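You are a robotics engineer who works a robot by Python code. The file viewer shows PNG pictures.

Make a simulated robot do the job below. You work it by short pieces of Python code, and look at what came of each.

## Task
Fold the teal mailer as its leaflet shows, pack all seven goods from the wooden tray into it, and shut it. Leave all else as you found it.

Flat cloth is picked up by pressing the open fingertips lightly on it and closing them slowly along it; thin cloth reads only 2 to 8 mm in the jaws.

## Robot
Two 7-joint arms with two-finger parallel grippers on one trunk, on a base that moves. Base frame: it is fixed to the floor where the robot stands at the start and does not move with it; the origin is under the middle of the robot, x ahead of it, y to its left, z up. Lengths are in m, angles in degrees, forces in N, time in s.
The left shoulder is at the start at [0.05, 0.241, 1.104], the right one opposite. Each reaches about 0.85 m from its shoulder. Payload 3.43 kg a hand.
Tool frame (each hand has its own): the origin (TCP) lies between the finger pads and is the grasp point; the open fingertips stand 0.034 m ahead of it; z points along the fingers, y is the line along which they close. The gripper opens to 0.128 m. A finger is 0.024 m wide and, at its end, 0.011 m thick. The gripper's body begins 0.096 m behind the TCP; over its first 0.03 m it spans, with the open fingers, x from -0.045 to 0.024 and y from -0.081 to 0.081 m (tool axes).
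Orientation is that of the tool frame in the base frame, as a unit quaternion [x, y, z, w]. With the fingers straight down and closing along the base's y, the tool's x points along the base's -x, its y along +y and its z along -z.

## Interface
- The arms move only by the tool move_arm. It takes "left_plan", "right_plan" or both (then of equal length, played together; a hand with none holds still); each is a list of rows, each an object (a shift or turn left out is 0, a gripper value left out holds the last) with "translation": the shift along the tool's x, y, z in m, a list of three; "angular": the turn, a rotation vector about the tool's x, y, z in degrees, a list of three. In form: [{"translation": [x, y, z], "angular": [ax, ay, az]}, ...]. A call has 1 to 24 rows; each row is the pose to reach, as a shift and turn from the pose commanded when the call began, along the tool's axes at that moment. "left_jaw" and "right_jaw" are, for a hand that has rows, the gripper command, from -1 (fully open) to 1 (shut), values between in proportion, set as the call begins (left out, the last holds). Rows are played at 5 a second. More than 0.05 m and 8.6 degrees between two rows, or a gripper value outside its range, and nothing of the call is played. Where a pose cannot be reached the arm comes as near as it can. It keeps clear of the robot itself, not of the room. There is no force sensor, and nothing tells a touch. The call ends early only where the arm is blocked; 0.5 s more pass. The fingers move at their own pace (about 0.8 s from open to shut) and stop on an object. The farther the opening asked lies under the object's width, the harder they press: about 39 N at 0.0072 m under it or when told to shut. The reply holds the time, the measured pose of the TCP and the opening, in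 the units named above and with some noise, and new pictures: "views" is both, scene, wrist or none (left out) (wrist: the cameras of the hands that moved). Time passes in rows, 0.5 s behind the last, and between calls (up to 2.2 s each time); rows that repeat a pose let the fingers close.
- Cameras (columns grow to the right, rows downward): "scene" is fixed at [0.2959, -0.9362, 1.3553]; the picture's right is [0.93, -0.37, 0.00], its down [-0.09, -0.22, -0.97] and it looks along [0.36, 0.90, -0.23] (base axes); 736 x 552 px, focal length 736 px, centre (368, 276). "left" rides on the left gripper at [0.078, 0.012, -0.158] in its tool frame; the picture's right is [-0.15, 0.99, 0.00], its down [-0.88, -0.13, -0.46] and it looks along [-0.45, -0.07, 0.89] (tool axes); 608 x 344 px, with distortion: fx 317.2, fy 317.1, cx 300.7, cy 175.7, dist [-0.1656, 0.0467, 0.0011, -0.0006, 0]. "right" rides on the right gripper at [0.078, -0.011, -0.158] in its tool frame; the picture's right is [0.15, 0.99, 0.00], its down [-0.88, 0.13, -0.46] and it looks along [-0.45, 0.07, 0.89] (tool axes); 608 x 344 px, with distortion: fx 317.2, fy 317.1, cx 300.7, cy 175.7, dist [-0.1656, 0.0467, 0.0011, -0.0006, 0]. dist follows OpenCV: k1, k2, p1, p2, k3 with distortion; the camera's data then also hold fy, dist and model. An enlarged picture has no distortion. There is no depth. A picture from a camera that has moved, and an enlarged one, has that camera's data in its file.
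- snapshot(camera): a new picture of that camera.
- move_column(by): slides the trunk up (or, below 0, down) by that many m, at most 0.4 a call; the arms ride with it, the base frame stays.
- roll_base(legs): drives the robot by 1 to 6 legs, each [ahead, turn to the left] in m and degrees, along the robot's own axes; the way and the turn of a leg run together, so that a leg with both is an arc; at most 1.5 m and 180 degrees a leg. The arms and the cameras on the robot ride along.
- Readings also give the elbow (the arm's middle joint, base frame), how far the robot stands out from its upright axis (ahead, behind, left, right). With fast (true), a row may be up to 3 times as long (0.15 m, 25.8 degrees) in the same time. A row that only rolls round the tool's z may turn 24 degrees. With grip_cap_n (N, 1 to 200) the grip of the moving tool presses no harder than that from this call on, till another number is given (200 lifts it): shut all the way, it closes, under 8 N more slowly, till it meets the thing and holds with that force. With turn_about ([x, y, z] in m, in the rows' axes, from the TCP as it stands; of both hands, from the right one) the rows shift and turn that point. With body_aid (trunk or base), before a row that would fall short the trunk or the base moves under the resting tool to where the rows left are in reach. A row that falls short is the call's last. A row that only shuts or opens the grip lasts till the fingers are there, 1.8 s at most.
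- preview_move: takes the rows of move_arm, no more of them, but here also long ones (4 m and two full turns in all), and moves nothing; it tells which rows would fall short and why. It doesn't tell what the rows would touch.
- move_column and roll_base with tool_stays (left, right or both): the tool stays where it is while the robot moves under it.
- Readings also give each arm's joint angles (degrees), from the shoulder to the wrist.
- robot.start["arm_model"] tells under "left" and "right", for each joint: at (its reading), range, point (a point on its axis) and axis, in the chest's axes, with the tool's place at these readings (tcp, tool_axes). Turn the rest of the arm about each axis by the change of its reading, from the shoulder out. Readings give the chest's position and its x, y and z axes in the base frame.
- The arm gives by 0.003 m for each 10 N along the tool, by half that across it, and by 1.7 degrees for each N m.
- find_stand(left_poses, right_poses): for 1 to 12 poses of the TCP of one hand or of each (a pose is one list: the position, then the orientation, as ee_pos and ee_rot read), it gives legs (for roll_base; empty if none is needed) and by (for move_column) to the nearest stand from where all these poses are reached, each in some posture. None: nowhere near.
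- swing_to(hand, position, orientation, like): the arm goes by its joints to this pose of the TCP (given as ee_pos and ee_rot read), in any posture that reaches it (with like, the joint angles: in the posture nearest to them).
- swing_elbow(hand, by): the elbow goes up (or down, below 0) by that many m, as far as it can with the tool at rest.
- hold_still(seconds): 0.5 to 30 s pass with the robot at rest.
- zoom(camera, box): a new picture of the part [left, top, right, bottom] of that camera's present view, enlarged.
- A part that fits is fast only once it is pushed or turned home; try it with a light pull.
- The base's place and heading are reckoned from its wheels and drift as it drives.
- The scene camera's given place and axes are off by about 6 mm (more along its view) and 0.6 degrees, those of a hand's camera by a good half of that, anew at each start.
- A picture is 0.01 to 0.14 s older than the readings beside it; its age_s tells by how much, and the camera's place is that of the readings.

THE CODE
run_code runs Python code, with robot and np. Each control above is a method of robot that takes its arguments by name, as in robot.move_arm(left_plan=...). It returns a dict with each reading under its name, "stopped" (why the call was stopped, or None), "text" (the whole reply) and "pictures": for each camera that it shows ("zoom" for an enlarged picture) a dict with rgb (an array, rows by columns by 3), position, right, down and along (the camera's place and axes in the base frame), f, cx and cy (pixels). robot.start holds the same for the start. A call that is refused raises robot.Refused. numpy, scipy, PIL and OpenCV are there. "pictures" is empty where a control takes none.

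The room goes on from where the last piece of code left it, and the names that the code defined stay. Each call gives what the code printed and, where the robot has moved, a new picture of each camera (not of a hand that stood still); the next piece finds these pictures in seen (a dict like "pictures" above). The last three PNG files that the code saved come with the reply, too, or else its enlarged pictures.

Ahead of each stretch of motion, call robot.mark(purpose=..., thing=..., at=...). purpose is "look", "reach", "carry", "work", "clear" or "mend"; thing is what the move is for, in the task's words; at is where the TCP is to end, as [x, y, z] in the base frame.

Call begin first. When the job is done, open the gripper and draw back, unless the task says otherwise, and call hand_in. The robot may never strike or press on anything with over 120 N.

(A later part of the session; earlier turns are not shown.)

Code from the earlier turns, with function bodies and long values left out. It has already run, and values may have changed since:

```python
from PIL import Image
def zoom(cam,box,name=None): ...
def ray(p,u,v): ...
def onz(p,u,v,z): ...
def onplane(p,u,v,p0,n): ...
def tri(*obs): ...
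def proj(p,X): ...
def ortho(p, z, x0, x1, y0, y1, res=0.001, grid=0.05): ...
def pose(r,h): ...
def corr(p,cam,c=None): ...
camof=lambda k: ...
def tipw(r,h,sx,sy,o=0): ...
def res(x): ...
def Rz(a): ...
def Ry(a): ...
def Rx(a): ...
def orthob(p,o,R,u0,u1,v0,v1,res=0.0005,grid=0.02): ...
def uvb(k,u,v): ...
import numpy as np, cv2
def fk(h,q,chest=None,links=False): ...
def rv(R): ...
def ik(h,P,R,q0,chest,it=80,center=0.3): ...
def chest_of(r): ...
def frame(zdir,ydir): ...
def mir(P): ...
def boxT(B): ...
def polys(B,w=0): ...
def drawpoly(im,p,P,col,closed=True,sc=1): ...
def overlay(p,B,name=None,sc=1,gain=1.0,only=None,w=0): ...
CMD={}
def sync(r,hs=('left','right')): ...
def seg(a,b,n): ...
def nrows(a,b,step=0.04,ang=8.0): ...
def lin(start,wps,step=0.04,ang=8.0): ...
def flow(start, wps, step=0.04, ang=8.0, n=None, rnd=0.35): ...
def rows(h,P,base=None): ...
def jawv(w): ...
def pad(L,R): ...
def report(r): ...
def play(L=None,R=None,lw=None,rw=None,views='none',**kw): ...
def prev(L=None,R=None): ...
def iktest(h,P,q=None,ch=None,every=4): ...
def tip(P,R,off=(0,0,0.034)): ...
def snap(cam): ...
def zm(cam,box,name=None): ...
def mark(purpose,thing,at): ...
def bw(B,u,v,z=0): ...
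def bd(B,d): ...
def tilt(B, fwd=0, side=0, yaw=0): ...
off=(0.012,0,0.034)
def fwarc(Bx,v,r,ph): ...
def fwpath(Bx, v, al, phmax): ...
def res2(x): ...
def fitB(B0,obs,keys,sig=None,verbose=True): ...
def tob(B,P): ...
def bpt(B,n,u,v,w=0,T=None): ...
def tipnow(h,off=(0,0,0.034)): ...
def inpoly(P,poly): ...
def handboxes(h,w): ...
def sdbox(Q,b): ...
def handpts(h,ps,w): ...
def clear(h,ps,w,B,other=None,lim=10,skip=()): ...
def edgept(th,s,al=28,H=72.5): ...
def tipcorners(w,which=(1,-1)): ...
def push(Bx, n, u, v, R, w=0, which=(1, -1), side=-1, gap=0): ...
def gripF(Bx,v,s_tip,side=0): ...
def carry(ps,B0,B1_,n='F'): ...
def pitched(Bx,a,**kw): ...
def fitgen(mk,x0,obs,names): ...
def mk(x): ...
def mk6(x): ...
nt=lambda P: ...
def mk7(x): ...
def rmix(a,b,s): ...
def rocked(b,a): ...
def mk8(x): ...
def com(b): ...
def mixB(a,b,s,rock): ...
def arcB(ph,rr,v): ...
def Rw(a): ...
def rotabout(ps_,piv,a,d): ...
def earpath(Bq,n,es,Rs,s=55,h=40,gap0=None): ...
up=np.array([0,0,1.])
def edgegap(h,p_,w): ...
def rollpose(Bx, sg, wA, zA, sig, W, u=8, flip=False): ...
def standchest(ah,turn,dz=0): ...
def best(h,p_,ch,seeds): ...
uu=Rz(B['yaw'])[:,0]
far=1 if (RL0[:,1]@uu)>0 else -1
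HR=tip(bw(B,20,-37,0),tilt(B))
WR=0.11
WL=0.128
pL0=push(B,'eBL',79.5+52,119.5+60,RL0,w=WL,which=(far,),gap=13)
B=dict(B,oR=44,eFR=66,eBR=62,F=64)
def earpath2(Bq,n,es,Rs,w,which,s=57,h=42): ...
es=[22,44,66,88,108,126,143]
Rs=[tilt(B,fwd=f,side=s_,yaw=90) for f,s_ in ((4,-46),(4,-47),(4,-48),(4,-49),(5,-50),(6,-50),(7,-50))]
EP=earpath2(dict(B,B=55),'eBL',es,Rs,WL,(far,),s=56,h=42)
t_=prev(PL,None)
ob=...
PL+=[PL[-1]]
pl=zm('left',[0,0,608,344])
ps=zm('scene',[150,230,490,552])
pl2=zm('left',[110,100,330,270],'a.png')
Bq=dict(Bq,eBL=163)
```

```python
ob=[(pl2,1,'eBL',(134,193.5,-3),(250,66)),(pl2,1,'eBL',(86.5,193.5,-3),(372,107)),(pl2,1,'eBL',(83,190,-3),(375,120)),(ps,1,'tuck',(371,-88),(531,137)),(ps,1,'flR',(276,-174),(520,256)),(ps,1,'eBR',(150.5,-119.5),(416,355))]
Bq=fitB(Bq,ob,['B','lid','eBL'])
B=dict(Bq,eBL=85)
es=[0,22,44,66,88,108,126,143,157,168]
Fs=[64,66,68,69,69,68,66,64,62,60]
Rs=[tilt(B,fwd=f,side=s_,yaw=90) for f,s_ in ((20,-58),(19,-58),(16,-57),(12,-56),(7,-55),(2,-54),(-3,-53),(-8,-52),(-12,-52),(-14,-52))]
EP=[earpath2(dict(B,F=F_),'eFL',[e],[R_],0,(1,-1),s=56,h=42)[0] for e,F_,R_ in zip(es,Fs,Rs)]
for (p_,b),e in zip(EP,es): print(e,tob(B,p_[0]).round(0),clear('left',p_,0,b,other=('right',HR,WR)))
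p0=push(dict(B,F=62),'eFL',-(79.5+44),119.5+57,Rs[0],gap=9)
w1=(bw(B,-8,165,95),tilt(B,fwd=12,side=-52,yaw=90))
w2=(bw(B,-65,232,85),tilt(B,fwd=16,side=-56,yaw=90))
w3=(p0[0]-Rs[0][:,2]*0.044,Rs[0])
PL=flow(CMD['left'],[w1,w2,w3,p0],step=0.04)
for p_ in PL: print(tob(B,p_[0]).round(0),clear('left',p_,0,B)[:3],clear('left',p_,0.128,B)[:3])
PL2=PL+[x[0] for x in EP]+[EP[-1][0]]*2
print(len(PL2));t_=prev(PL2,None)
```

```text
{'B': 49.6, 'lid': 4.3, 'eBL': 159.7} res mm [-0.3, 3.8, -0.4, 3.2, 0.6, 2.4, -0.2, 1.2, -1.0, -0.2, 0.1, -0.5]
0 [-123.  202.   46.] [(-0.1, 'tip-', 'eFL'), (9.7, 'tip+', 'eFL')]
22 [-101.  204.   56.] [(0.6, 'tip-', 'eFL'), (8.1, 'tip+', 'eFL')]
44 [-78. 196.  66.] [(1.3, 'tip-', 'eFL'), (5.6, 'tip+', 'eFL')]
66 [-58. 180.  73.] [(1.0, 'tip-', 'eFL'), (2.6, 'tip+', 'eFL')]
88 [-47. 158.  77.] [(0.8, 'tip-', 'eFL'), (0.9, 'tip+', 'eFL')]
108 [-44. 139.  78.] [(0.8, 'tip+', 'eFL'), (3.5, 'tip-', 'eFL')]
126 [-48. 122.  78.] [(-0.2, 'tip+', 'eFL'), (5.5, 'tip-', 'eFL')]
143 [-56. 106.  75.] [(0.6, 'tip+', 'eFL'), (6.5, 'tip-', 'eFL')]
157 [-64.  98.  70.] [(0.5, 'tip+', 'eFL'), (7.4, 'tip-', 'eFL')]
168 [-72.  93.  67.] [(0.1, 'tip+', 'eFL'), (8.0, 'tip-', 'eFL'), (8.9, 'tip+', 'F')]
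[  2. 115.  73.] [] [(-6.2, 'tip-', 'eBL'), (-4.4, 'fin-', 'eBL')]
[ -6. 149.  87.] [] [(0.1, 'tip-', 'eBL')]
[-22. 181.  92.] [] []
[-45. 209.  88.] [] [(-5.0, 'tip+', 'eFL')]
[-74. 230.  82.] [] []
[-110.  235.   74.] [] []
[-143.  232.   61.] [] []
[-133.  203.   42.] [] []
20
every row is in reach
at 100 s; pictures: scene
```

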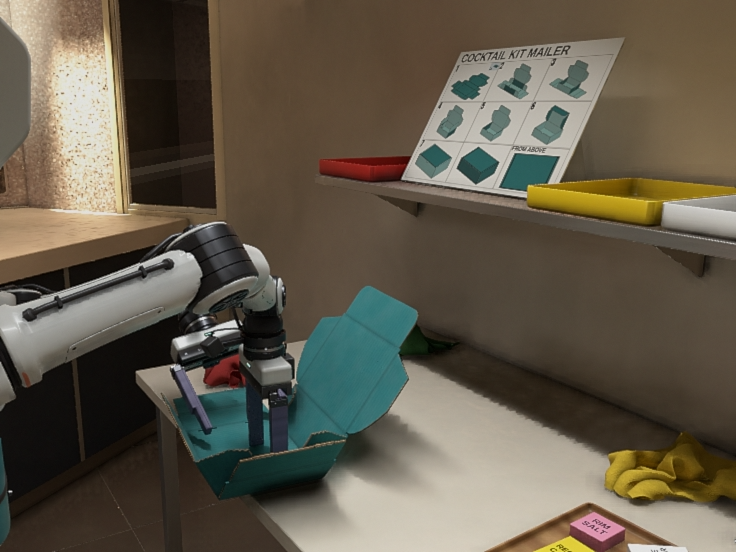

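```python
last=earpath2(dict(B,F=60),'eFL',[165],[Rs[-1]],0,(1,-1),s=56,h=42)[0][0]
PL2=PL+[x[0] for x in EP[:-1]]+[last]*3
mark('work','front left ear of the teal mailer: fold it in',last[0])
r=play(PL2,None,lw=0)
pl=zm('left',[0,0,608,344]); pr=zm('right',[0,0,608,344]); ps=zm('scene',[150,230,490,552])
Bq=dict(B,F=60,eFL=162)
overlay(pl,Bq,'ol.png',1); overlay(pr,Bq,'or.png',1); overlay(ps,Bq,'os.png',1)
```

```text
left pos [0.4428 0.2482 0.8717] err mm [0.7 1.  0.5] deg [ 0.1 -0.   0. ] w 0.0 q [56.9, 45.1, -54.3, 80.2, 119.0, -92.8, 106.5]
right pos [0.5391 0.1218 0.8378] err mm [-0.3  0.1 13.3] deg [-0.1 -0.1  0.1] w 0.11 q [105.7, -2.3, -122.8, 66.4, -60.3, 67.7, -114.1]
t 104.3 stopped None chest [0.0386, 0.0036, 1.1033]
at 104 s; pictures: scene, left, ol.png, or.png, os.png
```

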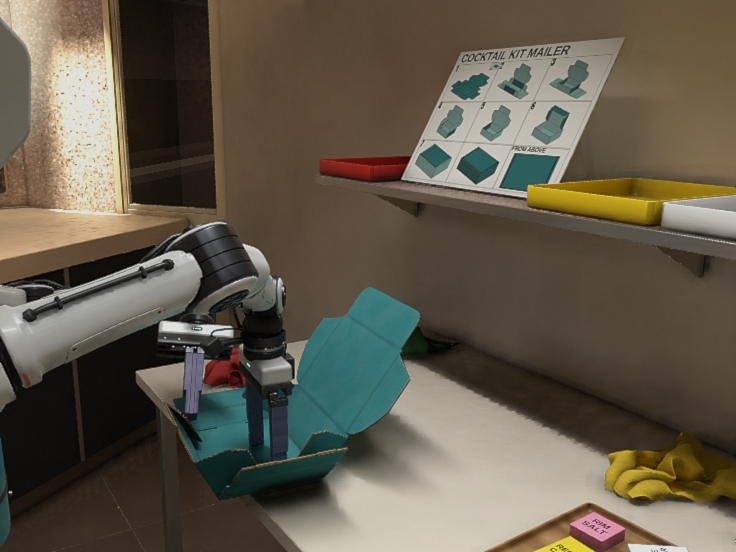

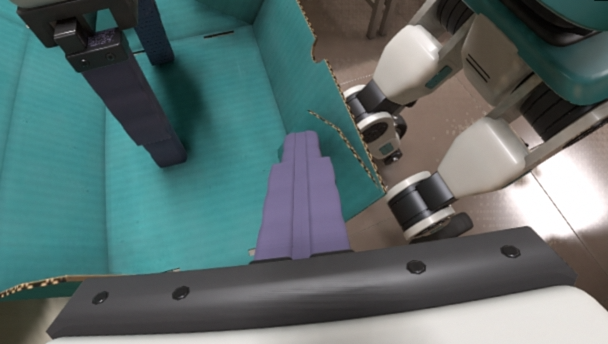

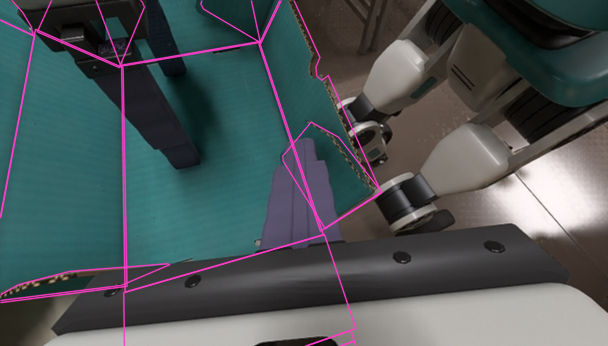

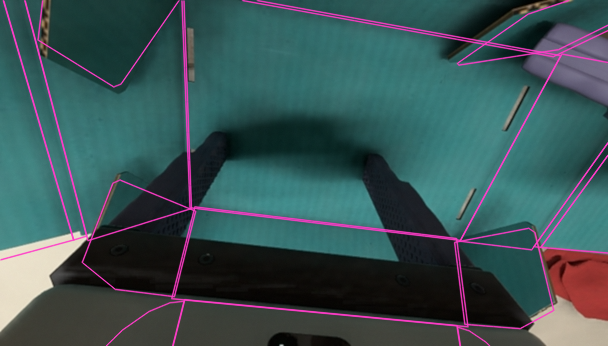

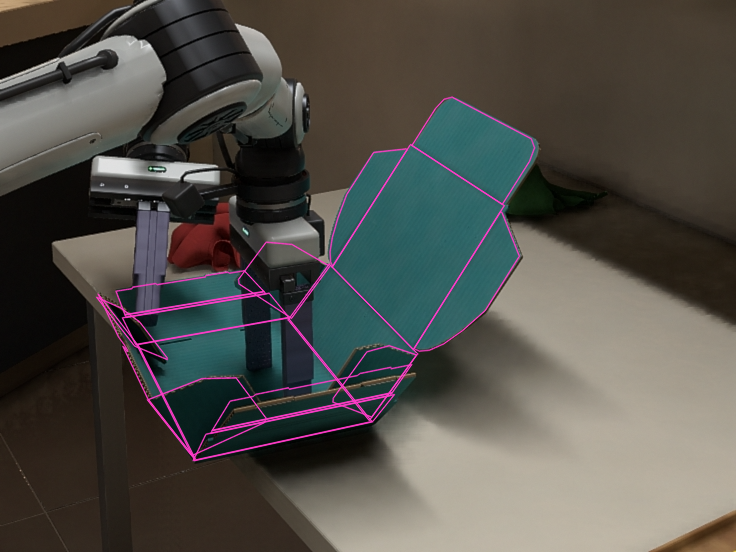

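```python
def handover(p,h,ps_,w,name=None,im=None,keys=None):
    im=np.ascontiguousarray(p['rgb'].copy()) if im is None else im
    for k,b in handboxes(h,w).items():
        if keys and k not in keys: continue
        C=np.array([[x,y,z] for x in b[0] for y in b[1] for z in b[2]])@ps_[1].T+ps_[0]
        for i in range(8):
            for j in (1,2,4):
                if not i&j: drawpoly(im,p,C[[i,i+j]],(255,255,0),closed=False)
    if name: Image.fromarray(im).save(name)
    return im
a1=zm('left',[10,0,230,180],'a.png'); handover(a1,'right',pose(r,'right'),0.11,'b.png',keys=('tip+','fin+','body'))
a2=zm('scene',[160,310,320,430]); im=handover(a2,'right',pose(r,'right'),0.11,keys=('tip-','fin-','body','cam')); 
Image.fromarray(np.vstack([a2['rgb'],im])).save('c.png')
```

```text
at 104 s; pictures: a.png, b.png, c.png
```

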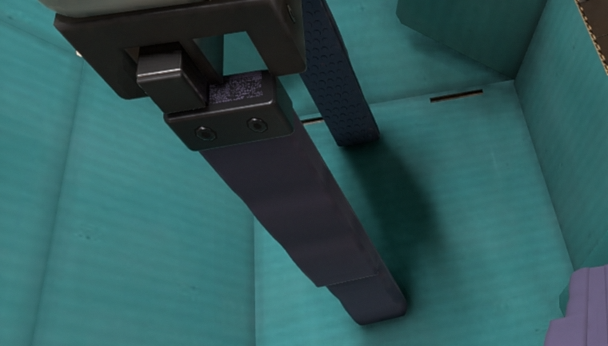

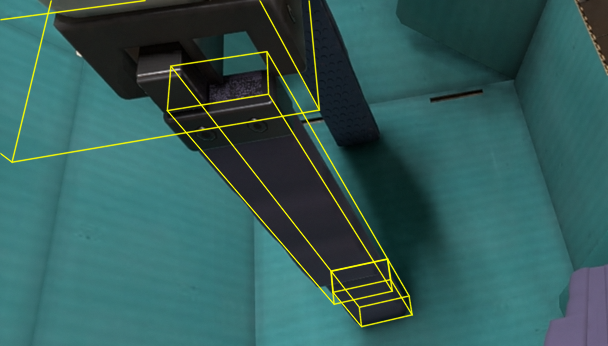

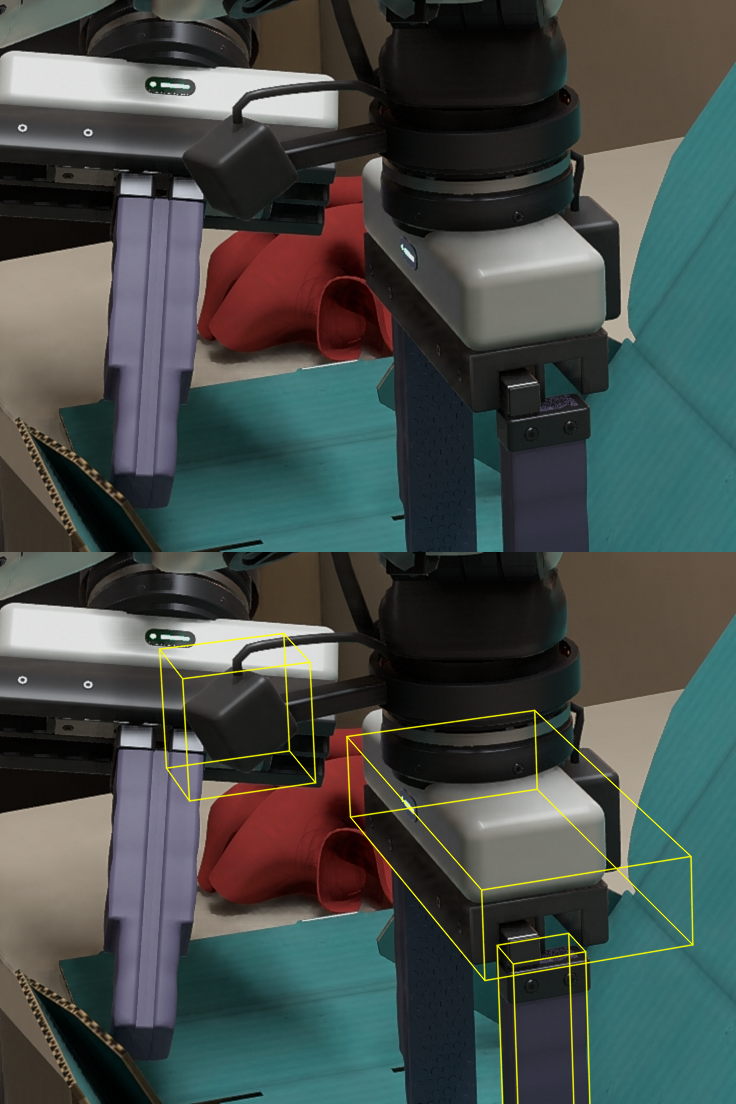

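```python
ob=[(pr,1,'eFR',(-134,-193.5,0),(52,62)),(pr,1,'eFR',(-86.5,-193.5,0),(119,93)),(pr,1,'eBR',(86.5,-193.5,0),(118,173)),(pr,1,'eBL',(86.5,193.5,-3),(531,222)),(pr,1,'eBL',(134,193.5,-3),(556,298)),
(ps,1,'tuck',(371,-88),(535,139)),(ps,1,'eBR',(150.5,-119.5),(417,356)),(ps,1,'eFR',(-150.5,-119.5),(149,399)),(ps,1,'iR',(73.5,-272.5),(415,374)),(ps,1,'eBR',(134,-193.5),(357,347)),(ps,1,'eFR',(-134,-193.5),(246,377))]
Bq=fitB(Bq,ob,['F','B','lid','eFR','eBR','eBL','oR'])
B=dict(Bq,eFL=82)
WL=0.11
FX=lambda u0,th,dz=0,Bx=None:tip(bw(Bx or B,u0,119.5,dz),tilt(Bx or B,fwd=th),off)
for th in (40,42,45): print(th,clear('left',FX(24,th),WL,B))
def pinchEar(Bx,n,s,h,fwd):
    su=1 if n[1]=='B' else -1; sv=1 if n[2]=='L' else -1
    b=dict(Bx);b[n]=90
    return (bpt(b,n,su*(79.5+h),sv*(119.5+s),-1.5),tilt(Bx,fwd=fwd))
GF=pinchEar(B,'eFR',44,64,22); WR=0.074
print(tob(B,GF[0]).round(1),clear('right',GF,WR,B,other=('left',FX(24,42),WL)))
a1=earpath2(dict(B,F=61),'eFL',[135],[tilt(B,fwd=-8,side=-52,yaw=90)],0,(1,-1),s=56,h=44)[0][0]
a2=earpath2(dict(B,F=61),'eFL',[105],[tilt(B,fwd=-2,side=-50,yaw=87)],0,(1,-1),s=56,h=48)[0][0]
a3=earpath2(dict(B,F=61),'eFL',[74],[tilt(B,fwd=3,side=-46,yaw=82)],0,(1,-1),s=56,h=54)[0][0]
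a4=tip(bw(B,-40,158,100),tilt(B,fwd=7,side=-41,yaw=74))
a5=tip(bw(B,-25,150,122),tilt(B,fwd=10,side=-36,yaw=66))
PL1=[a1,a2,a3,a4,a5]
b1=tip(bw(B,0,125,125),tilt(B,fwd=27,side=-8,yaw=14)); b2=FX(22,38,55); b3=FX(24,42,8)
PL2=flow(a5,[b1,b2,b3],n=12)+[FX(24,42,-2),FX(24,42,-11)]
r0=CMD['right'];rA=tip(bw(B,5,-45,105),tilt(B,fwd=3));rB=(GF[0]-GF[1][:,2]*0.07,GF[1]);rC=(GF[0]-GF[1][:,2]*0.03,GF[1])
PR2=flow(r0,[rA,rB,rC,GF],n=14)
for a_ in PL1: print(tob(B,a_[0]).round(0),clear('left',a_,0,B,other=('right',r0,0.11))[:3])
for a_,b_ in zip(PL2,PR2): print(tob(B,a_[0]).round(0),clear('left',a_,WL,B)[:2],'|',tob(B,b_[0]).round(0),clear('right',b_,WR,B,other=('left',a_,WL))[:2])
t_=prev(PL1+PL2,[r0]*5+PR2)
```

```text
{'F': 64.3, 'B': 53.6, 'lid': -2.2, 'eFR': 67.5, 'eBR': 65.6, 'eBL': 88.3, 'oR': 40.8} res mm [0.1, -1.8, 1.9, -0.7, 1.8, 1.5, 0.3, 1.8, -0.8, 2.1, -0.9, 1.3, -4.5, -3.6, 3.1, -2.9, -0.7, 0.2, -0.6, 3.5, -2.5, 0.4]
40 [(0.3, 'tip+', 'oL'), (0.9, 'tip-', 'base'), (3.0, 'tip+', 'table'), (3.0, 'tip-', 'table'), (8.1, 'tip+', 'sL')]
42 [(0.3, 'tip+', 'oL'), (0.9, 'tip-', 'base'), (3.0, 'tip+', 'table'), (3.0, 'tip-', 'table'), (8.1, 'tip+', 'sL'), (9.2, 'body', 'eFL')]
45 [(0.3, 'tip+', 'oL'), (0.9, 'tip-', 'base'), (3.0, 'tip+', 'table'), (3.0, 'tip-', 'table'), (6.0, 'body', 'eFL'), (8.1, 'tip+', 'sL')]
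[ -67.3 -118.9   74.9] [(1.5, 'tip-', 'oR'), (9.1, 'tip-', 'sR')]
[-56. 112.  80.] [(-5.6, 'fin+', 'eFL'), (-4.1, 'fin-', 'eFL'), (4.4, 'tip+', 'eFL')]
[-52. 140.  89.] [(-6.5, 'tip+', 'eFL'), (-6.2, 'tip-', 'eFL')]
[-63. 172.  93.] [(9.5, 'tip-', 'eFL')]
[-44. 180. 125.] []
[-31. 170. 149.] []
[-29. 165. 150.] [] | [ 17. -38.  41.] [(7.1, 'tip+', 'base'), (7.1, 'tip-', 'base')]
[-27. 161. 150.] [] | [ 14. -40.  61.] []
[-26. 156. 151.] [] | [ 11. -41.  82.] []
[-24. 152. 152.] [] | [  8. -43. 102.] []
[-22. 147. 152.] [] | [  2. -47. 121.] []
[-21. 143. 153.] [] | [-10. -56. 134.] []
[-19. 138. 153.] [] | [-26. -67. 139.] []
[-16. 134. 151.] [] | [-42. -80. 139.] []
[-12. 130. 145.] [] | [-59. -92. 139.] []
[ -6. 126. 132.] [] | [ -75. -105.  139.] []
[  2. 123. 110.] [] | [ -89. -118.  132.] []
[ 10. 120.  79.] [] | [ -83. -119.  113.] []
[ 10. 119.  41.] [(8.0, 'tip+', 'oL'), (8.2, 'tip-', 'base')] | [ -75. -119.   94.] []
[ 10. 119.  31.] [(-1.3, 'tip+', 'oL'), (-0.6, 'tip-', 'base')] | [ -67. -119.   75.] [(1.5, 'tip-', 'oR'), (9.1, 'tip-', 'sR')]
every row is in reach
at 104 s; pictures: scene
```

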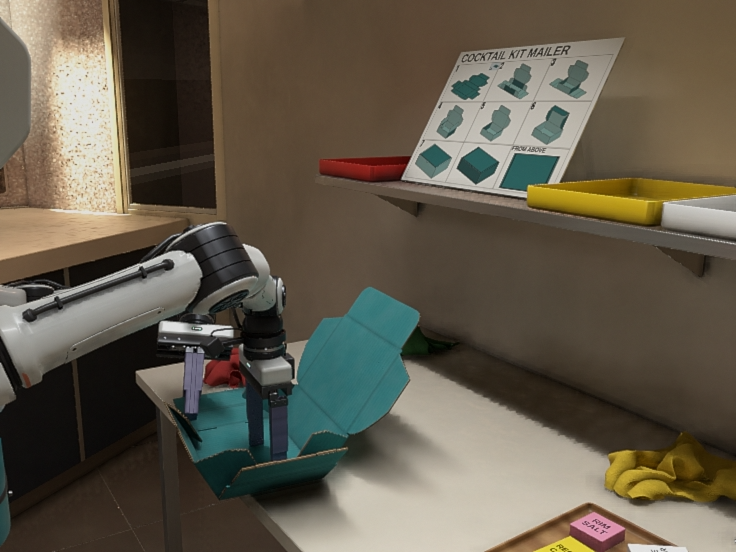

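```python
q1=zm('right',[420,60,600,250],'a.png'); q2=zm('right',[20,0,260,200],'b.png')
overlay(q1,B,'a.png'); overlay(q2,B,'b.png')
def slots(p,Bx,name):
    im=overlay(p,Bx)
    for sv in (1,-1):
        for su in (1,-1):
            P=np.array([bpt(Bx,'base',su*a,sv*b) for a,b in ((25.5,114),(58,114),(58,118),(25.5,118))]);drawpoly(im,p,P,(255,255,0))
    Image.fromarray(im).save(name)
slots(q1,B,'a.png');slots(q2,B,'b.png')
```

```text
at 104 s; pictures: a.png, b.png
```

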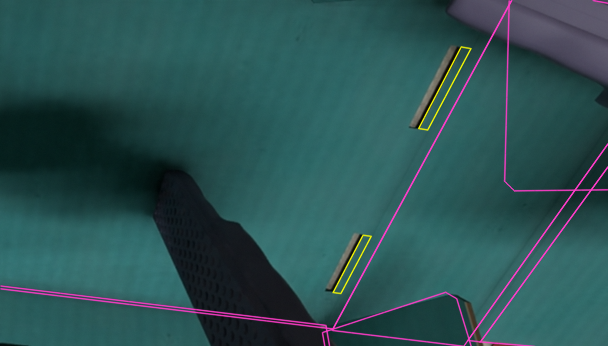

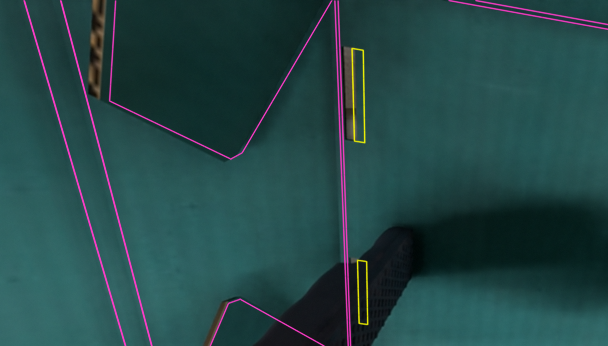

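```python
ob2=[(q1,1,'base',(-58,116),(457,46)),(q1,1,'base',(-25.5,116),(415,128)),(q1,1,'base',(25.5,116),(360,234)),(q1,1,'base',(58,116),(331,291)),(q2,1,'base',(-58,-116),(350,47)),(q2,1,'base',(-25.5,-116),(352,140))]
Bq=fitB(dict(B,eFL=162),ob2,['x','y','yaw'])
Bq=fitB(Bq,ob[:5]+ob[5:],['F','B','lid','eFR','eBR','eBL','oR'])
B=dict(Bq,eFL=82)
GF=pinchEar(B,'eFR',44,68,22); WR=0.07
a1=earpath2(dict(B,F=61),'eFL',[135],[tilt(B,fwd=-8,side=-52,yaw=90)],0,(1,-1),s=56,h=44)[0][0]
a2=earpath2(dict(B,F=61),'eFL',[105],[tilt(B,fwd=-2,side=-50,yaw=87)],0,(1,-1),s=56,h=48)[0][0]
a3=earpath2(dict(B,F=61),'eFL',[74],[tilt(B,fwd=3,side=-46,yaw=82)],0,(1,-1),s=56,h=54)[0][0]
a4=tip(bw(B,-40,156,98),tilt(B,fwd=7,side=-42,yaw=76))
a5=tip(bw(B,-28,150,114),tilt(B,fwd=10,side=-38,yaw=69))
PL1=[a1,a2,a3,a4,a5]
b1=tip(bw(B,0,125,112),tilt(B,fwd=27,side=-8,yaw=14)); b2=FX(22,38,55); b3=FX(24,42,8)
PL2=flow(a5,[b1,b2,b3],n=13)+[FX(24,42,-2),FX(24,42,-11)]
rA=tip(bw(B,5,-48,92),tilt(B,fwd=3));rB=(GF[0]-GF[1][:,2]*0.062,GF[1]);rC=(GF[0]-GF[1][:,2]*0.03,GF[1])
PR2=flow(r0,[rA,rB,rC,GF],n=len(PL2))
for a_,b_ in zip(PL2,PR2):
    c=clear('left',a_,WL,B)[:2],clear('right',b_,WR,B,other=('left',a_,WL))[:2]
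    if c[0] or c[1]: print(tob(B,a_[0]).round(0),tob(B,b_[0]).round(0),c)
t_=prev(PL1+PL2,[r0]*5+PR2)
if 'every row' in t_:
    mark('clear','front left ear of the teal mailer: let it spring back',a5[0])
    r=play(PL1,None)
    mark('reach','teal mailer: left hand astride the left ears on the floor, right hand astride the front right ear',PL2[-1][0])
    r=play(PL2,PR2,lw=WL,rw=WR)
    pl=zm('left',[0,0,608,344]); pr=zm('right',[0,0,608,344]); ps=zm('scene',[150,230,490,552])
    overlay(pl,B,'ol.png',1); overlay(pr,B,'or.png',1); overlay(ps,B,'os.png',1)
```

```text
{'x': 517.4, 'y': 154.4, 'yaw': 3.3} res mm [0.6, 0.1, 0.4, -0.1, 0.2, 0.2, -0.3, 0.5, -0.6, 0.1, -0.4, -0.0]
{'F': 64.0, 'B': 53.7, 'lid': -1.8, 'eFR': 69.9, 'eBR': 68.0, 'eBL': 85.7, 'oR': 41.4} res mm [-0.7, -1.1, 1.3, 0.4, 0.8, 0.7, 0.3, 1.8, -0.9, 2.1, -0.8, 1.1, -3.3, -2.3, 3.3, -1.3, -0.0, 0.0, -1.5, 3.2, -2.0, -0.3]
[-32. 166. 141.] [ 17. -36.  39.] ([], [(4.4, 'tip+', 'base'), (4.4, 'tip-', 'base')])
[ 10. 120.  41.] [ -83. -119.  112.] ([(8.0, 'tip+', 'oL'), (8.2, 'tip-', 'base')], [])
[ 10. 120.  31.] [ -76. -119.   95.] ([(-1.3, 'tip+', 'oL'), (-0.6, 'tip-', 'base')], [])
[ 10. 120.  22.] [ -69. -119.   79.] ([(-8.0, 'tip+', 'table'), (-8.0, 'tip-', 'table')], [(4.4, 'tip-', 'oR')])
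every row is in reach
Traceback (most recent call last):
  File "code104", line 22, in <module>
    r=play(PL1,None)
Refused: row 5 steps farther than a row can; nothing moved
at 104 s; pictures: scene
```

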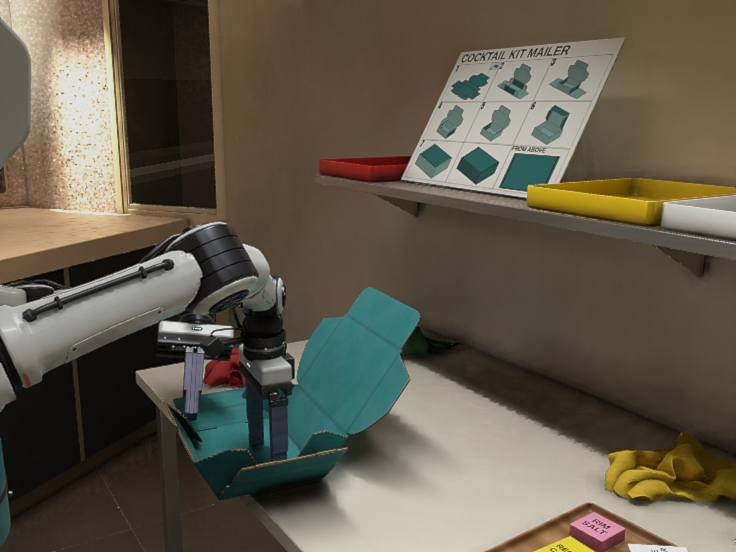

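```python
def steps(start,P):
    Q=[start]+list(P);return [(round(float(np.linalg.norm(b[0]-a[0])*1e3)),round(float(np.degrees(np.linalg.norm(rv(b[1]@a[1].T)))),1)) for a,b in zip(Q[:-1],Q[1:])]
def okrows(h,P): 
    s=steps(CMD[h],P);return all(a<=49 and b<=8.5 for a,b in s)
a5=tip(bw(B,-28,150,114),tilt(B,fwd=10,side=-39,yaw=70.5))
PL1=[a1,a2,a3,a4,a5]
PL2=flow(a5,[b1,b2,b3],n=13)+[FX(24,42,-2),FX(24,42,-11)]
PR2=flow(r0,[rA,rB,rC,GF],n=len(PL2))
print(steps(CMD['left'],PL1+PL2),steps(r0,PR2))
if okrows('left',PL1+PL2) and okrows('right',PR2):
    mark('clear','front left ear of the teal mailer: let it spring back',a5[0])
    r=play(PL1,None)
    mark('reach','teal mailer: left hand astride the left ears on the floor, right hand astride the front right ear',PL2[-1][0])
    r=play(PL2,PR2,lw=WL,rw=WR)
    pl=zm('left',[0,0,608,344]); pr=zm('right',[0,0,608,344]); ps=zm('scene',[150,230,490,552])
    overlay(pl,B,'ol.png',1); overlay(pr,B,'or.png',1); overlay(ps,B,'os.png',1)
```

```text
[(24, 6.0), (30, 6.9), (34, 8.1), (36, 8.5), (21, 7.3), (5, 7.4), (5, 7.4), (5, 7.4), (5, 7.4), (5, 7.4), (5, 7.4), (5, 7.4), (5, 7.4), (5, 7.4), (7, 7.4), (13, 7.4), (20, 7.4), (28, 7.1), (37, 3.2), (10, 0.0), (9, 0.0)] [(17, 0.5), (17, 0.5), (17, 0.5), (17, 0.5), (17, 0.7), (17, 1.5), (17, 2.2), (17, 2.6), (17, 2.7), (17, 2.7), (17, 2.7), (17, 2.7), (14, 2.3), (17, 0.0), (17, 0.0), (17, 0.0)]
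left pos [0.4752 0.323  0.9432] err mm [ 1.7 -0.2 -0.3] deg [-0.1 -0.3 -0. ] w 0.0 q [60.3, 58.5, -45.6, 95.0, 107.5, -83.7, 98.0]
right pos [0.5391 0.1218 0.8378] err mm [-0.3  0.1 13.3] deg [-0.1 -0.1  0.1] w 0.11 q [105.7, -2.3, -122.8, 66.4, -60.3, 67.7, -114.1]
t 105.8 stopped None chest [0.0386, 0.0037, 1.1032]
left pos [0.5198 0.2729 0.8358] err mm [-0.7 -1.4 10. ] deg [-0.1 -1.1 -0.2] w 0.1102 q [58.4, 50.0, -73.4, 121.6, 30.5, -72.5, 65.1]
right pos [0.4541 0.0314 0.8826] err mm [-0.9 -0.2  0.6] deg [ 0.1 -0.1  0.2] w 0.0701 q [132.4, 5.9, -130.7, 119.7, -87.9, 49.8, -67.8]
t 110.0 stopped None chest [0.0385, 0.0024, 1.1043]
at 110 s; pictures: scene, right, left, ol.png, or.png, os.png
```

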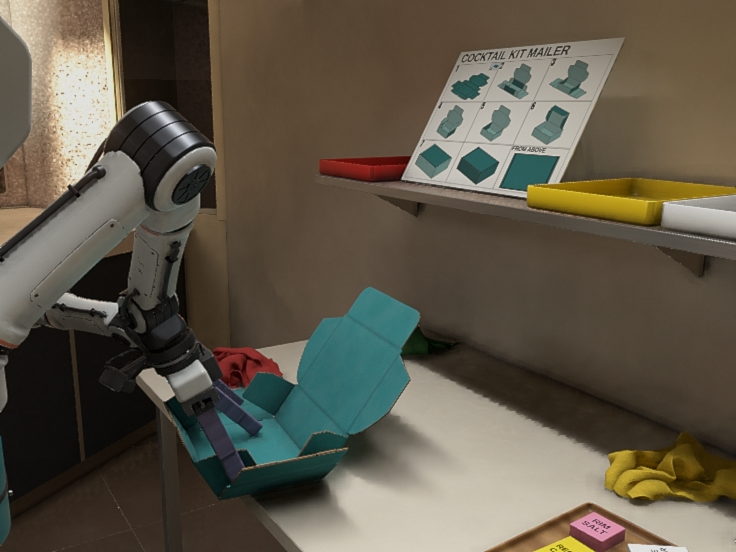

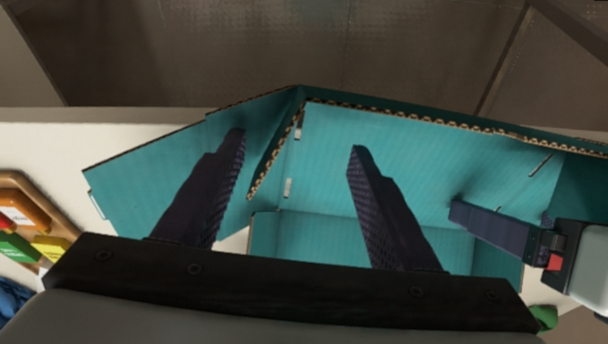

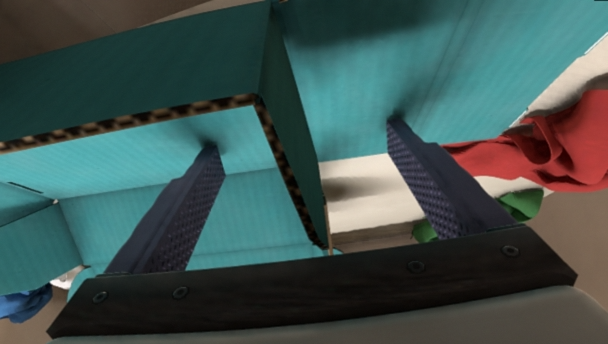

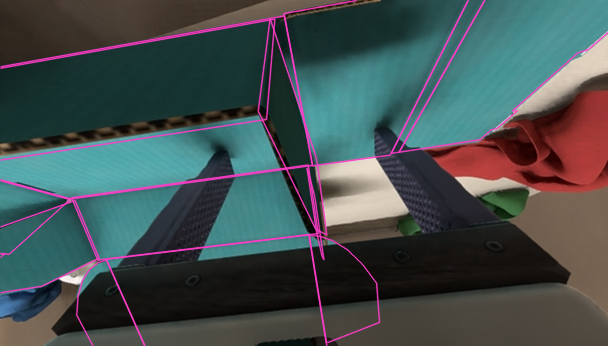

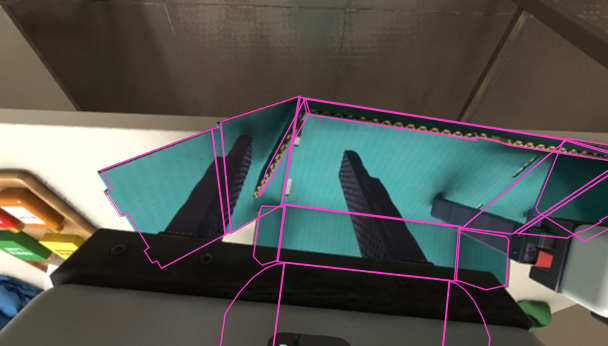

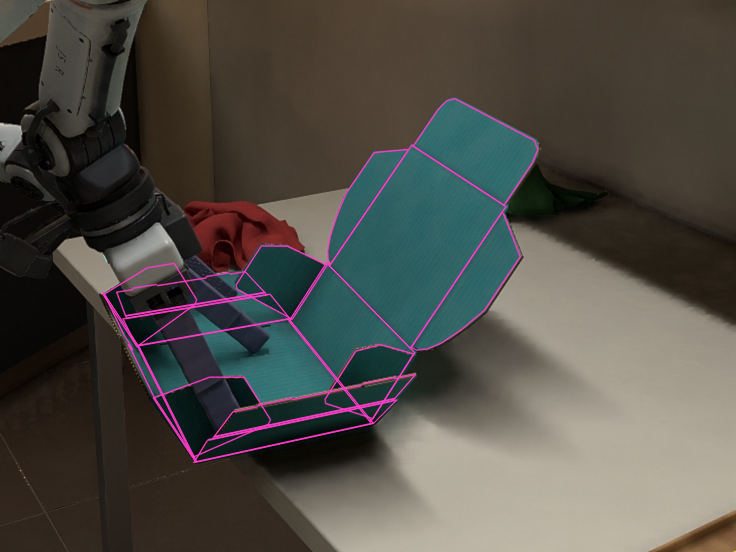

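```python
Bq=fitB(B,[(pl,1,'F',(-152,121,-3),(261,105)),(pl,1,'F',(-152,118,0),(254,118)),(pr,1,'F',(-152,-118,0),(308,114)),(ps,1,'eFR',(-150.5,-119.5),(149,399))],['F'])
B=dict(B,F=Bq['F'])
G0=CMD['right']
Fs=np.linspace(B['F'],89.5,6)[1:]
PR=[G0]+[carry(G0,B,dict(B,F=f)) for f in Fs]
for p_,f in zip(PR[1:],Fs): print(round(f),tob(B,p_[0]).round(0),clear('right',p_,0.003,dict(B,F=f,eFR=90),skip=('eFR',)),clear('left',FX(24,43),WL,dict(B,F=f),skip=('base','oL','sL'))[2:])
t_=prev(None,PR)
if 'every row' in t_ and okrows('right',PR):
    mark('work','front wall of the teal mailer: stand it upright by its right ear',PR[-1][0])
    r=play(None,PR,rw=0)
    B=dict(B,F=89.5,eFR=90)
    pl=zm('left',[0,0,608,344]); pr=zm('right',[0,0,608,344]); ps=zm('scene',[150,230,490,552])
    overlay(pl,B,'ol.png',1); overlay(pr,B,'or.png',1); overlay(ps,B,'os.png',1)
```

```text
{'F': 63.1} res mm [1.5, -1.2, 0.7, -0.6, 0.8, -1.1, 2.2, -0.6]
68 [ -62. -119.   77.] [] []
74 [ -55. -119.   75.] [] []
79 [ -48. -119.   73.] [] []
84 [ -41. -119.   70.] [] []
90 [ -35. -119.   66.] [] []
every row is in reach
left pos [0.5202 0.273  0.8358] err mm [-0.3 -1.3 10. ] deg [ 0.  -1.2 -0.2] w 0.1102 q [58.4, 50.1, -73.4, 121.6, 30.5, -72.4, 65.0]
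right pos [0.4898 0.0337 0.8686] err mm [ 0.2  0.1 -0.7] deg [-0.2  0.5  0.2] w 0.0014 q [114.9, 14.0, -123.4, 91.3, -58.8, 66.6, -110.5]
t 112.5 stopped None chest [0.0386, 0.0023, 1.1044]
at 112 s; pictures: scene, right, ol.png, or.png, os.png
```

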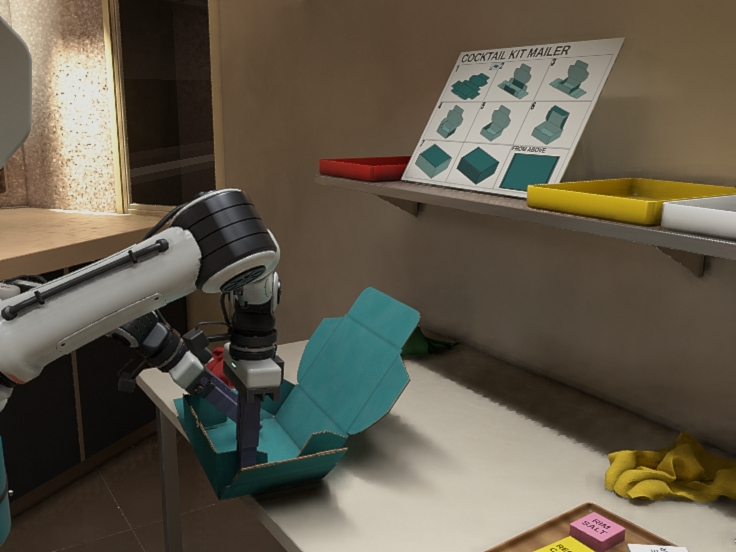

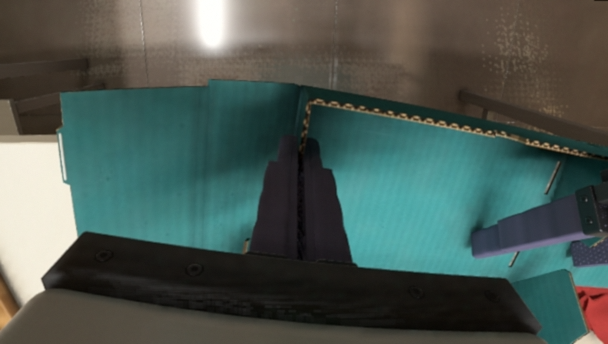

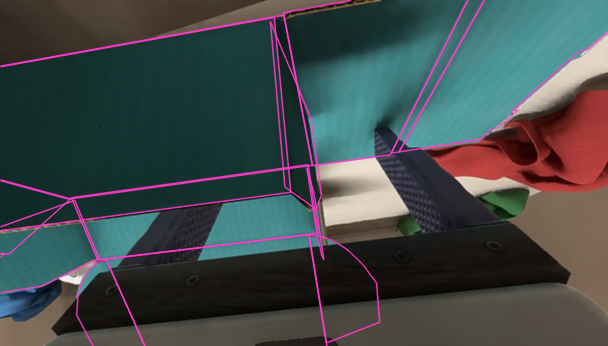

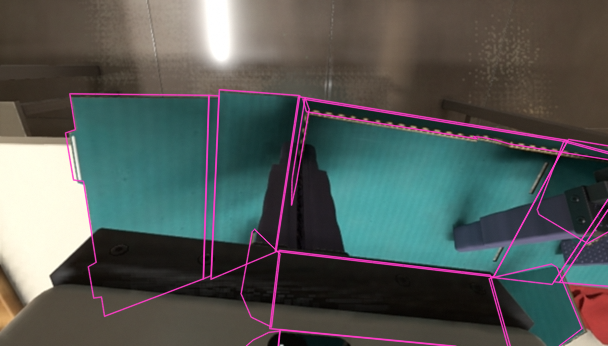

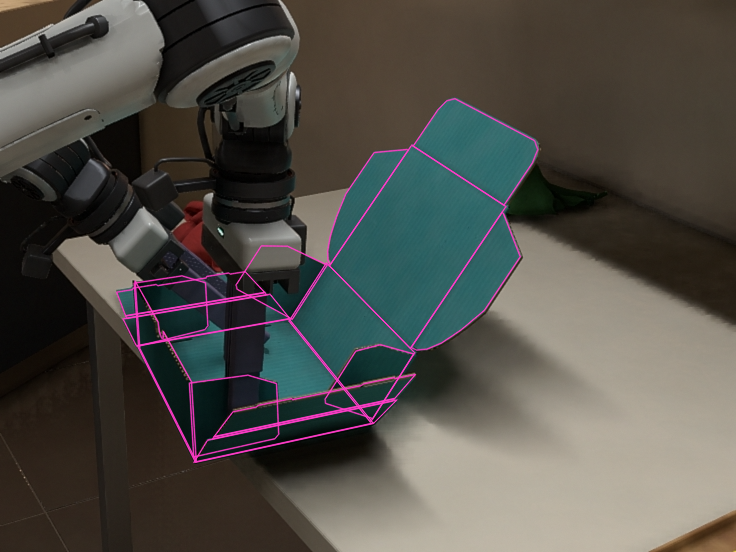

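```python
q1=zm('left',[180,130,360,270],'a.png');overlay(q1,B,'a.png',only=('F','eFL'));
Pm,Rm=pose(r,'left');print('tip',tob(B,Pm+Rm@np.array(off)).round(1))
def lipinfo(Pm,Rm,Bx):
    top=[(bpt(Bx,'F',-152,v,w)-Pm)@Rm*1e3 for v in (60,115) for w in (-3,0)]
    return np.array(top).round(1)
print(lipinfo(Pm,Rm,B))
for th in (53,54,55,56):
    p_=FX(23,th,-1);print(th,lipinfo(*p_,dict(B,F=88))[2:].tolist(),lipinfo(*p_,dict(B,F=86))[2:].tolist())
```

```text
tip [ 24.3 118.2  -0.7]
[[ 40.  -58.8 -90.1]
 [ 37.8 -58.8 -88.1]
 [ 40.1  -4.1 -90.2]
 [ 37.8  -4.1 -88.2]]
53 [[18.7, -5.1, -93.8], [16.8, -5.1, -91.5]] [[20.4, -5.1, -95.7], [18.4, -5.1, -93.4]]
54 [[16.5, -5.1, -93.9], [14.7, -5.1, -91.5]] [[18.1, -5.1, -95.8], [16.2, -5.1, -93.5]]
55 [[14.3, -5.1, -94.0], [12.5, -5.1, -91.6]] [[15.9, -5.1, -95.9], [14.0, -5.1, -93.6]]
56 [[12.0, -5.1, -94.0], [10.3, -5.1, -91.6]] [[13.6, -5.1, -96.0], [11.7, -5.1, -93.6]]
at 112 s; pictures: a.png
```

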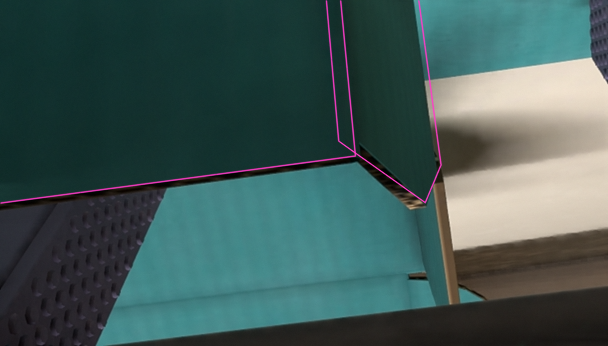

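```python
PLt=[FX(24,47.5,-11),FX(24,53,-11)]
mark('work','front wall of the teal mailer: prop it with the left hand',PLt[-1][0])
r=play(PLt,None)
Pm,Rm=pose(r,'left');print('tip',tob(B,Pm+Rm@np.array(off)).round(1),lipinfo(Pm,Rm,dict(B,F=88.5)))
WR=0.06
GB=pinchEar(B,'eBR',45,68,-8)
r0=CMD['right']
c1=(r0[0]+up*0.0015,r0[1]);c2=(r0[0]+up*0.012,r0[1]);c3=(r0[0]+up*0.045+uu*0.008,r0[1])
c4=(bw(B,20,-119.5,138),rmix(r0[1],GB[1],0.5));c5=(GB[0]-GB[1][:,2]*0.055,GB[1])
PR=[c1,c2,c3]+flow(c3,[c4,c5,GB],step=0.034)
Bc=dict(B,F=87,eFR=82)
for b_ in PR: print(tob(B,b_[0]).round(0),clear('right',b_,WR,Bc)[:3])
t_=prev(None,PR)
pl=zm('left',[0,0,608,344]);overlay(pl,B,'ol.png',1)
```

```text
left pos [0.5177 0.2725 0.832 ] err mm [ 3.2 -1.4  9.5] deg [ 0.1 -2.2 -0. ] w 0.1105 q [50.5, 52.4, -74.9, 125.6, 9.4, -67.2, 73.6]
right pos [0.49   0.0338 0.8687] err mm [ 0.4  0.2 -0.6] deg [0.1 0.  0.3] w 0.0014 q [115.1, 14.0, -123.5, 91.5, -59.0, 66.5, -110.3]
t 113.3 stopped None chest [0.0389, 0.0022, 1.1043]
tip [ 28.3 117.9  -0.8] [[ 16.7 -58.3 -97.6]
 [ 14.9 -58.3 -95.2]
 [ 16.7  -3.5 -97.7]
 [ 14.9  -3.5 -95.3]]
[ -35. -119.   67.] [(0.6, 'tip-', 'oR')]
[ -35. -119.   78.] [(7.5, 'tip-', 'oR')]
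[ -27. -119.  111.] []
[   3. -119.  128.] []
[  35. -119.  137.] []
[  69. -119.  135.] []
[  88. -119.  113.] [(5.8, 'tip-', 'eBR')]
[  83. -119.   80.] [(5.8, 'fin-', 'eBR'), (5.9, 'tip-', 'eBR'), (9.4, 'tip-', 'oR')]
every row is in reach
at 113 s; pictures: scene, left, ol.png
```

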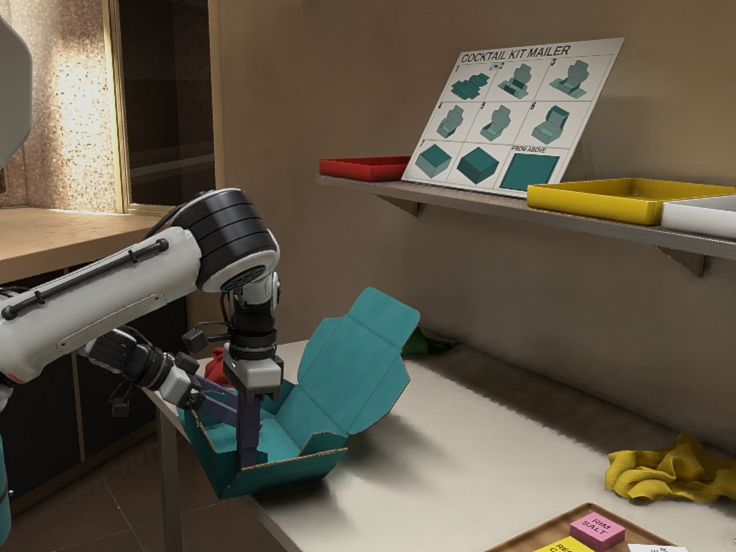

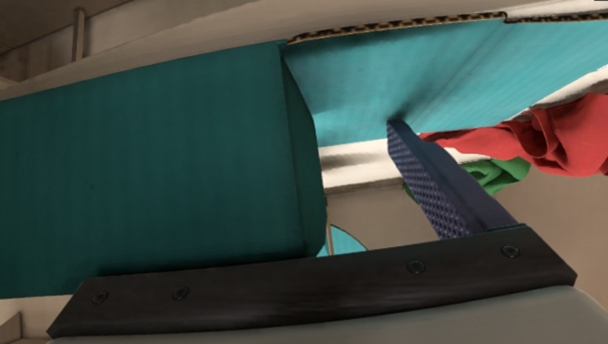

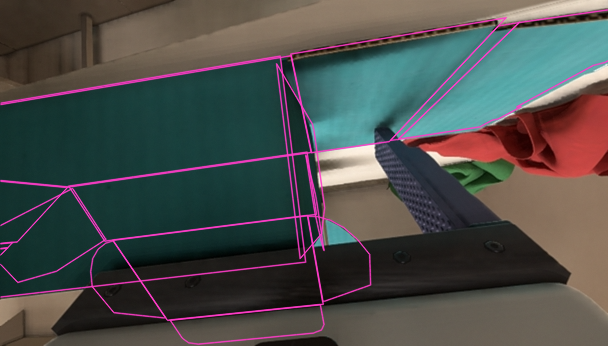

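```python
assert okrows('right',PR)
mark('reach','back right ear of the teal mailer',GB[0])
r=play(None,PR,rw=WR)
B=dict(B,F=89,eFR=82)
pl=zm('left',[0,0,608,344]); pr=zm('right',[0,0,608,344]); ps=zm('scene',[150,330,400,520])
overlay(pl,B,'ol.png',1); slots(pr,B,'or.png'); overlay(ps,B,'os.png',1)
```

```text
left pos [0.5173 0.2722 0.832 ] err mm [ 2.8 -1.7  9.5] deg [-0.  -1.9 -0.1] w 0.1105 q [50.7, 52.5, -74.8, 125.7, 9.8, -67.3, 73.4]
right pos [0.6089 0.038  0.8813] err mm [ 1.6 -2.5 -1.7] deg [ 0.1  0.  -0. ] w 0.0597 q [103.5, 4.4, -120.1, 48.9, -54.3, 84.0, -135.4]
t 115.3 stopped None chest [0.0385, 0.002, 1.1031]
at 115 s; pictures: scene, right, ol.png, or.png, os.png
```

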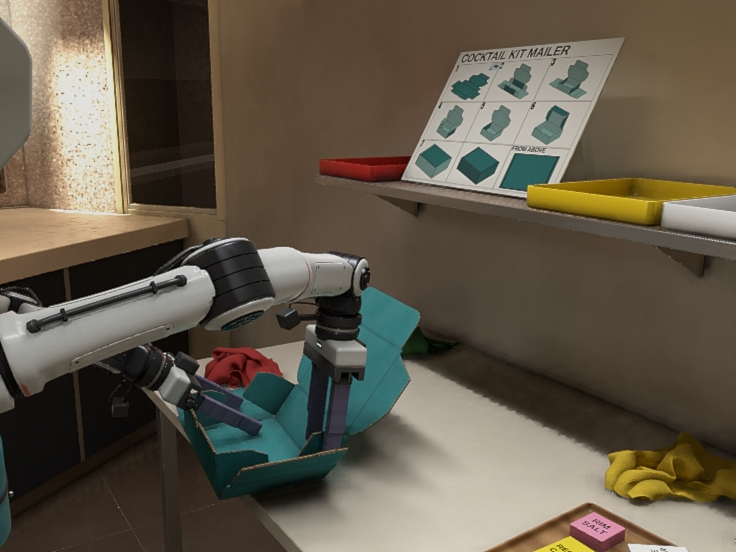

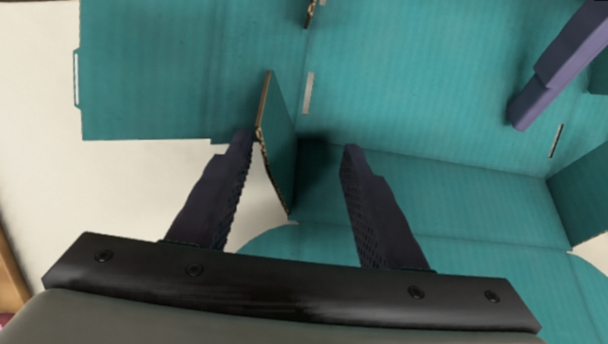

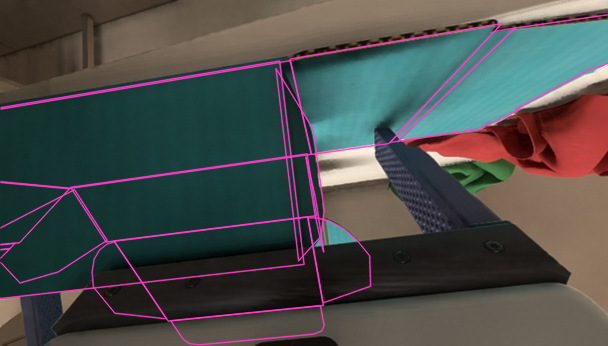

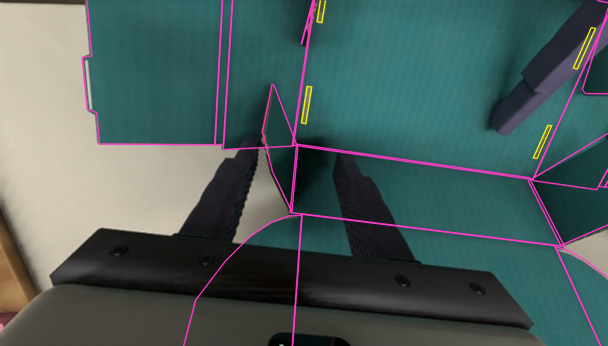

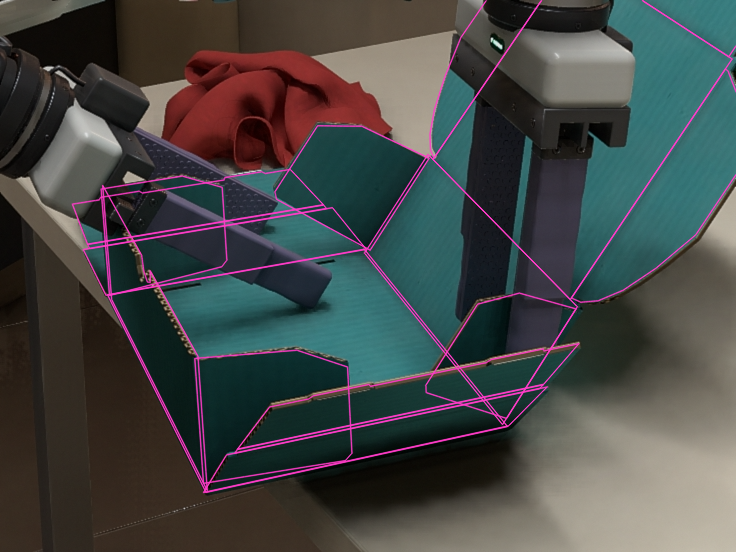

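```python
G0=CMD['right']
Bs_=B['B']+(88-B['B'])*np.array([0.14,0.34,0.55,0.74,0.88,0.96,1.0])
PR=[G0]+[carry(G0,B,dict(B,B=f),'B') for f in Bs_]
for p_,f in zip(PR[1:],Bs_): print(round(f),tob(B,p_[0]).round(0),clear('right',p_,0.003,dict(B,B=f,eBR=90),skip=('eBR',)))
t_=prev(None,PR)
if 'every row' in t_ and okrows('right',PR):
    mark('work','back wall of the teal mailer: stand it upright by its right ear',PR[-1][0])
    r=play(None,PR,rw=0)
    B=dict(B,B=88,eBR=90)
    pl=zm('left',[0,0,608,344]); pr=zm('right',[0,0,608,344]); ps=zm('scene',[150,250,480,520])
    overlay(pl,B,'ol.png',1); slots(pr,B,'or.png'); overlay(ps,B,'os.png',1)
```

```text
58 [  76. -119.   80.] []
65 [  67. -119.   79.] []
73 [  57. -119.   76.] []
79 [  48. -119.   73.] []
84 [  42. -119.   71.] []
87 [  38. -119.   69.] []
88 [  37. -119.   68.] []
every row is in reach
left pos [0.5173 0.2722 0.832 ] err mm [ 2.8 -1.7  9.5] deg [ 0.  -1.9 -0.2] w 0.1105 q [52.0, 52.8, -76.3, 125.8, 9.9, -67.1, 74.3]
right pos [0.5621 0.0358 0.8709] err mm [ 1.1 -2.  -0.3] deg [-0.2  0.1 -0.1] w 0.0018 q [117.9, 13.1, -126.9, 102.9, -97.0, 57.7, -81.7]
t 118.1 stopped None chest [0.0387, 0.0021, 1.1036]
at 118 s; pictures: scene, right, ol.png, or.png, os.png
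```

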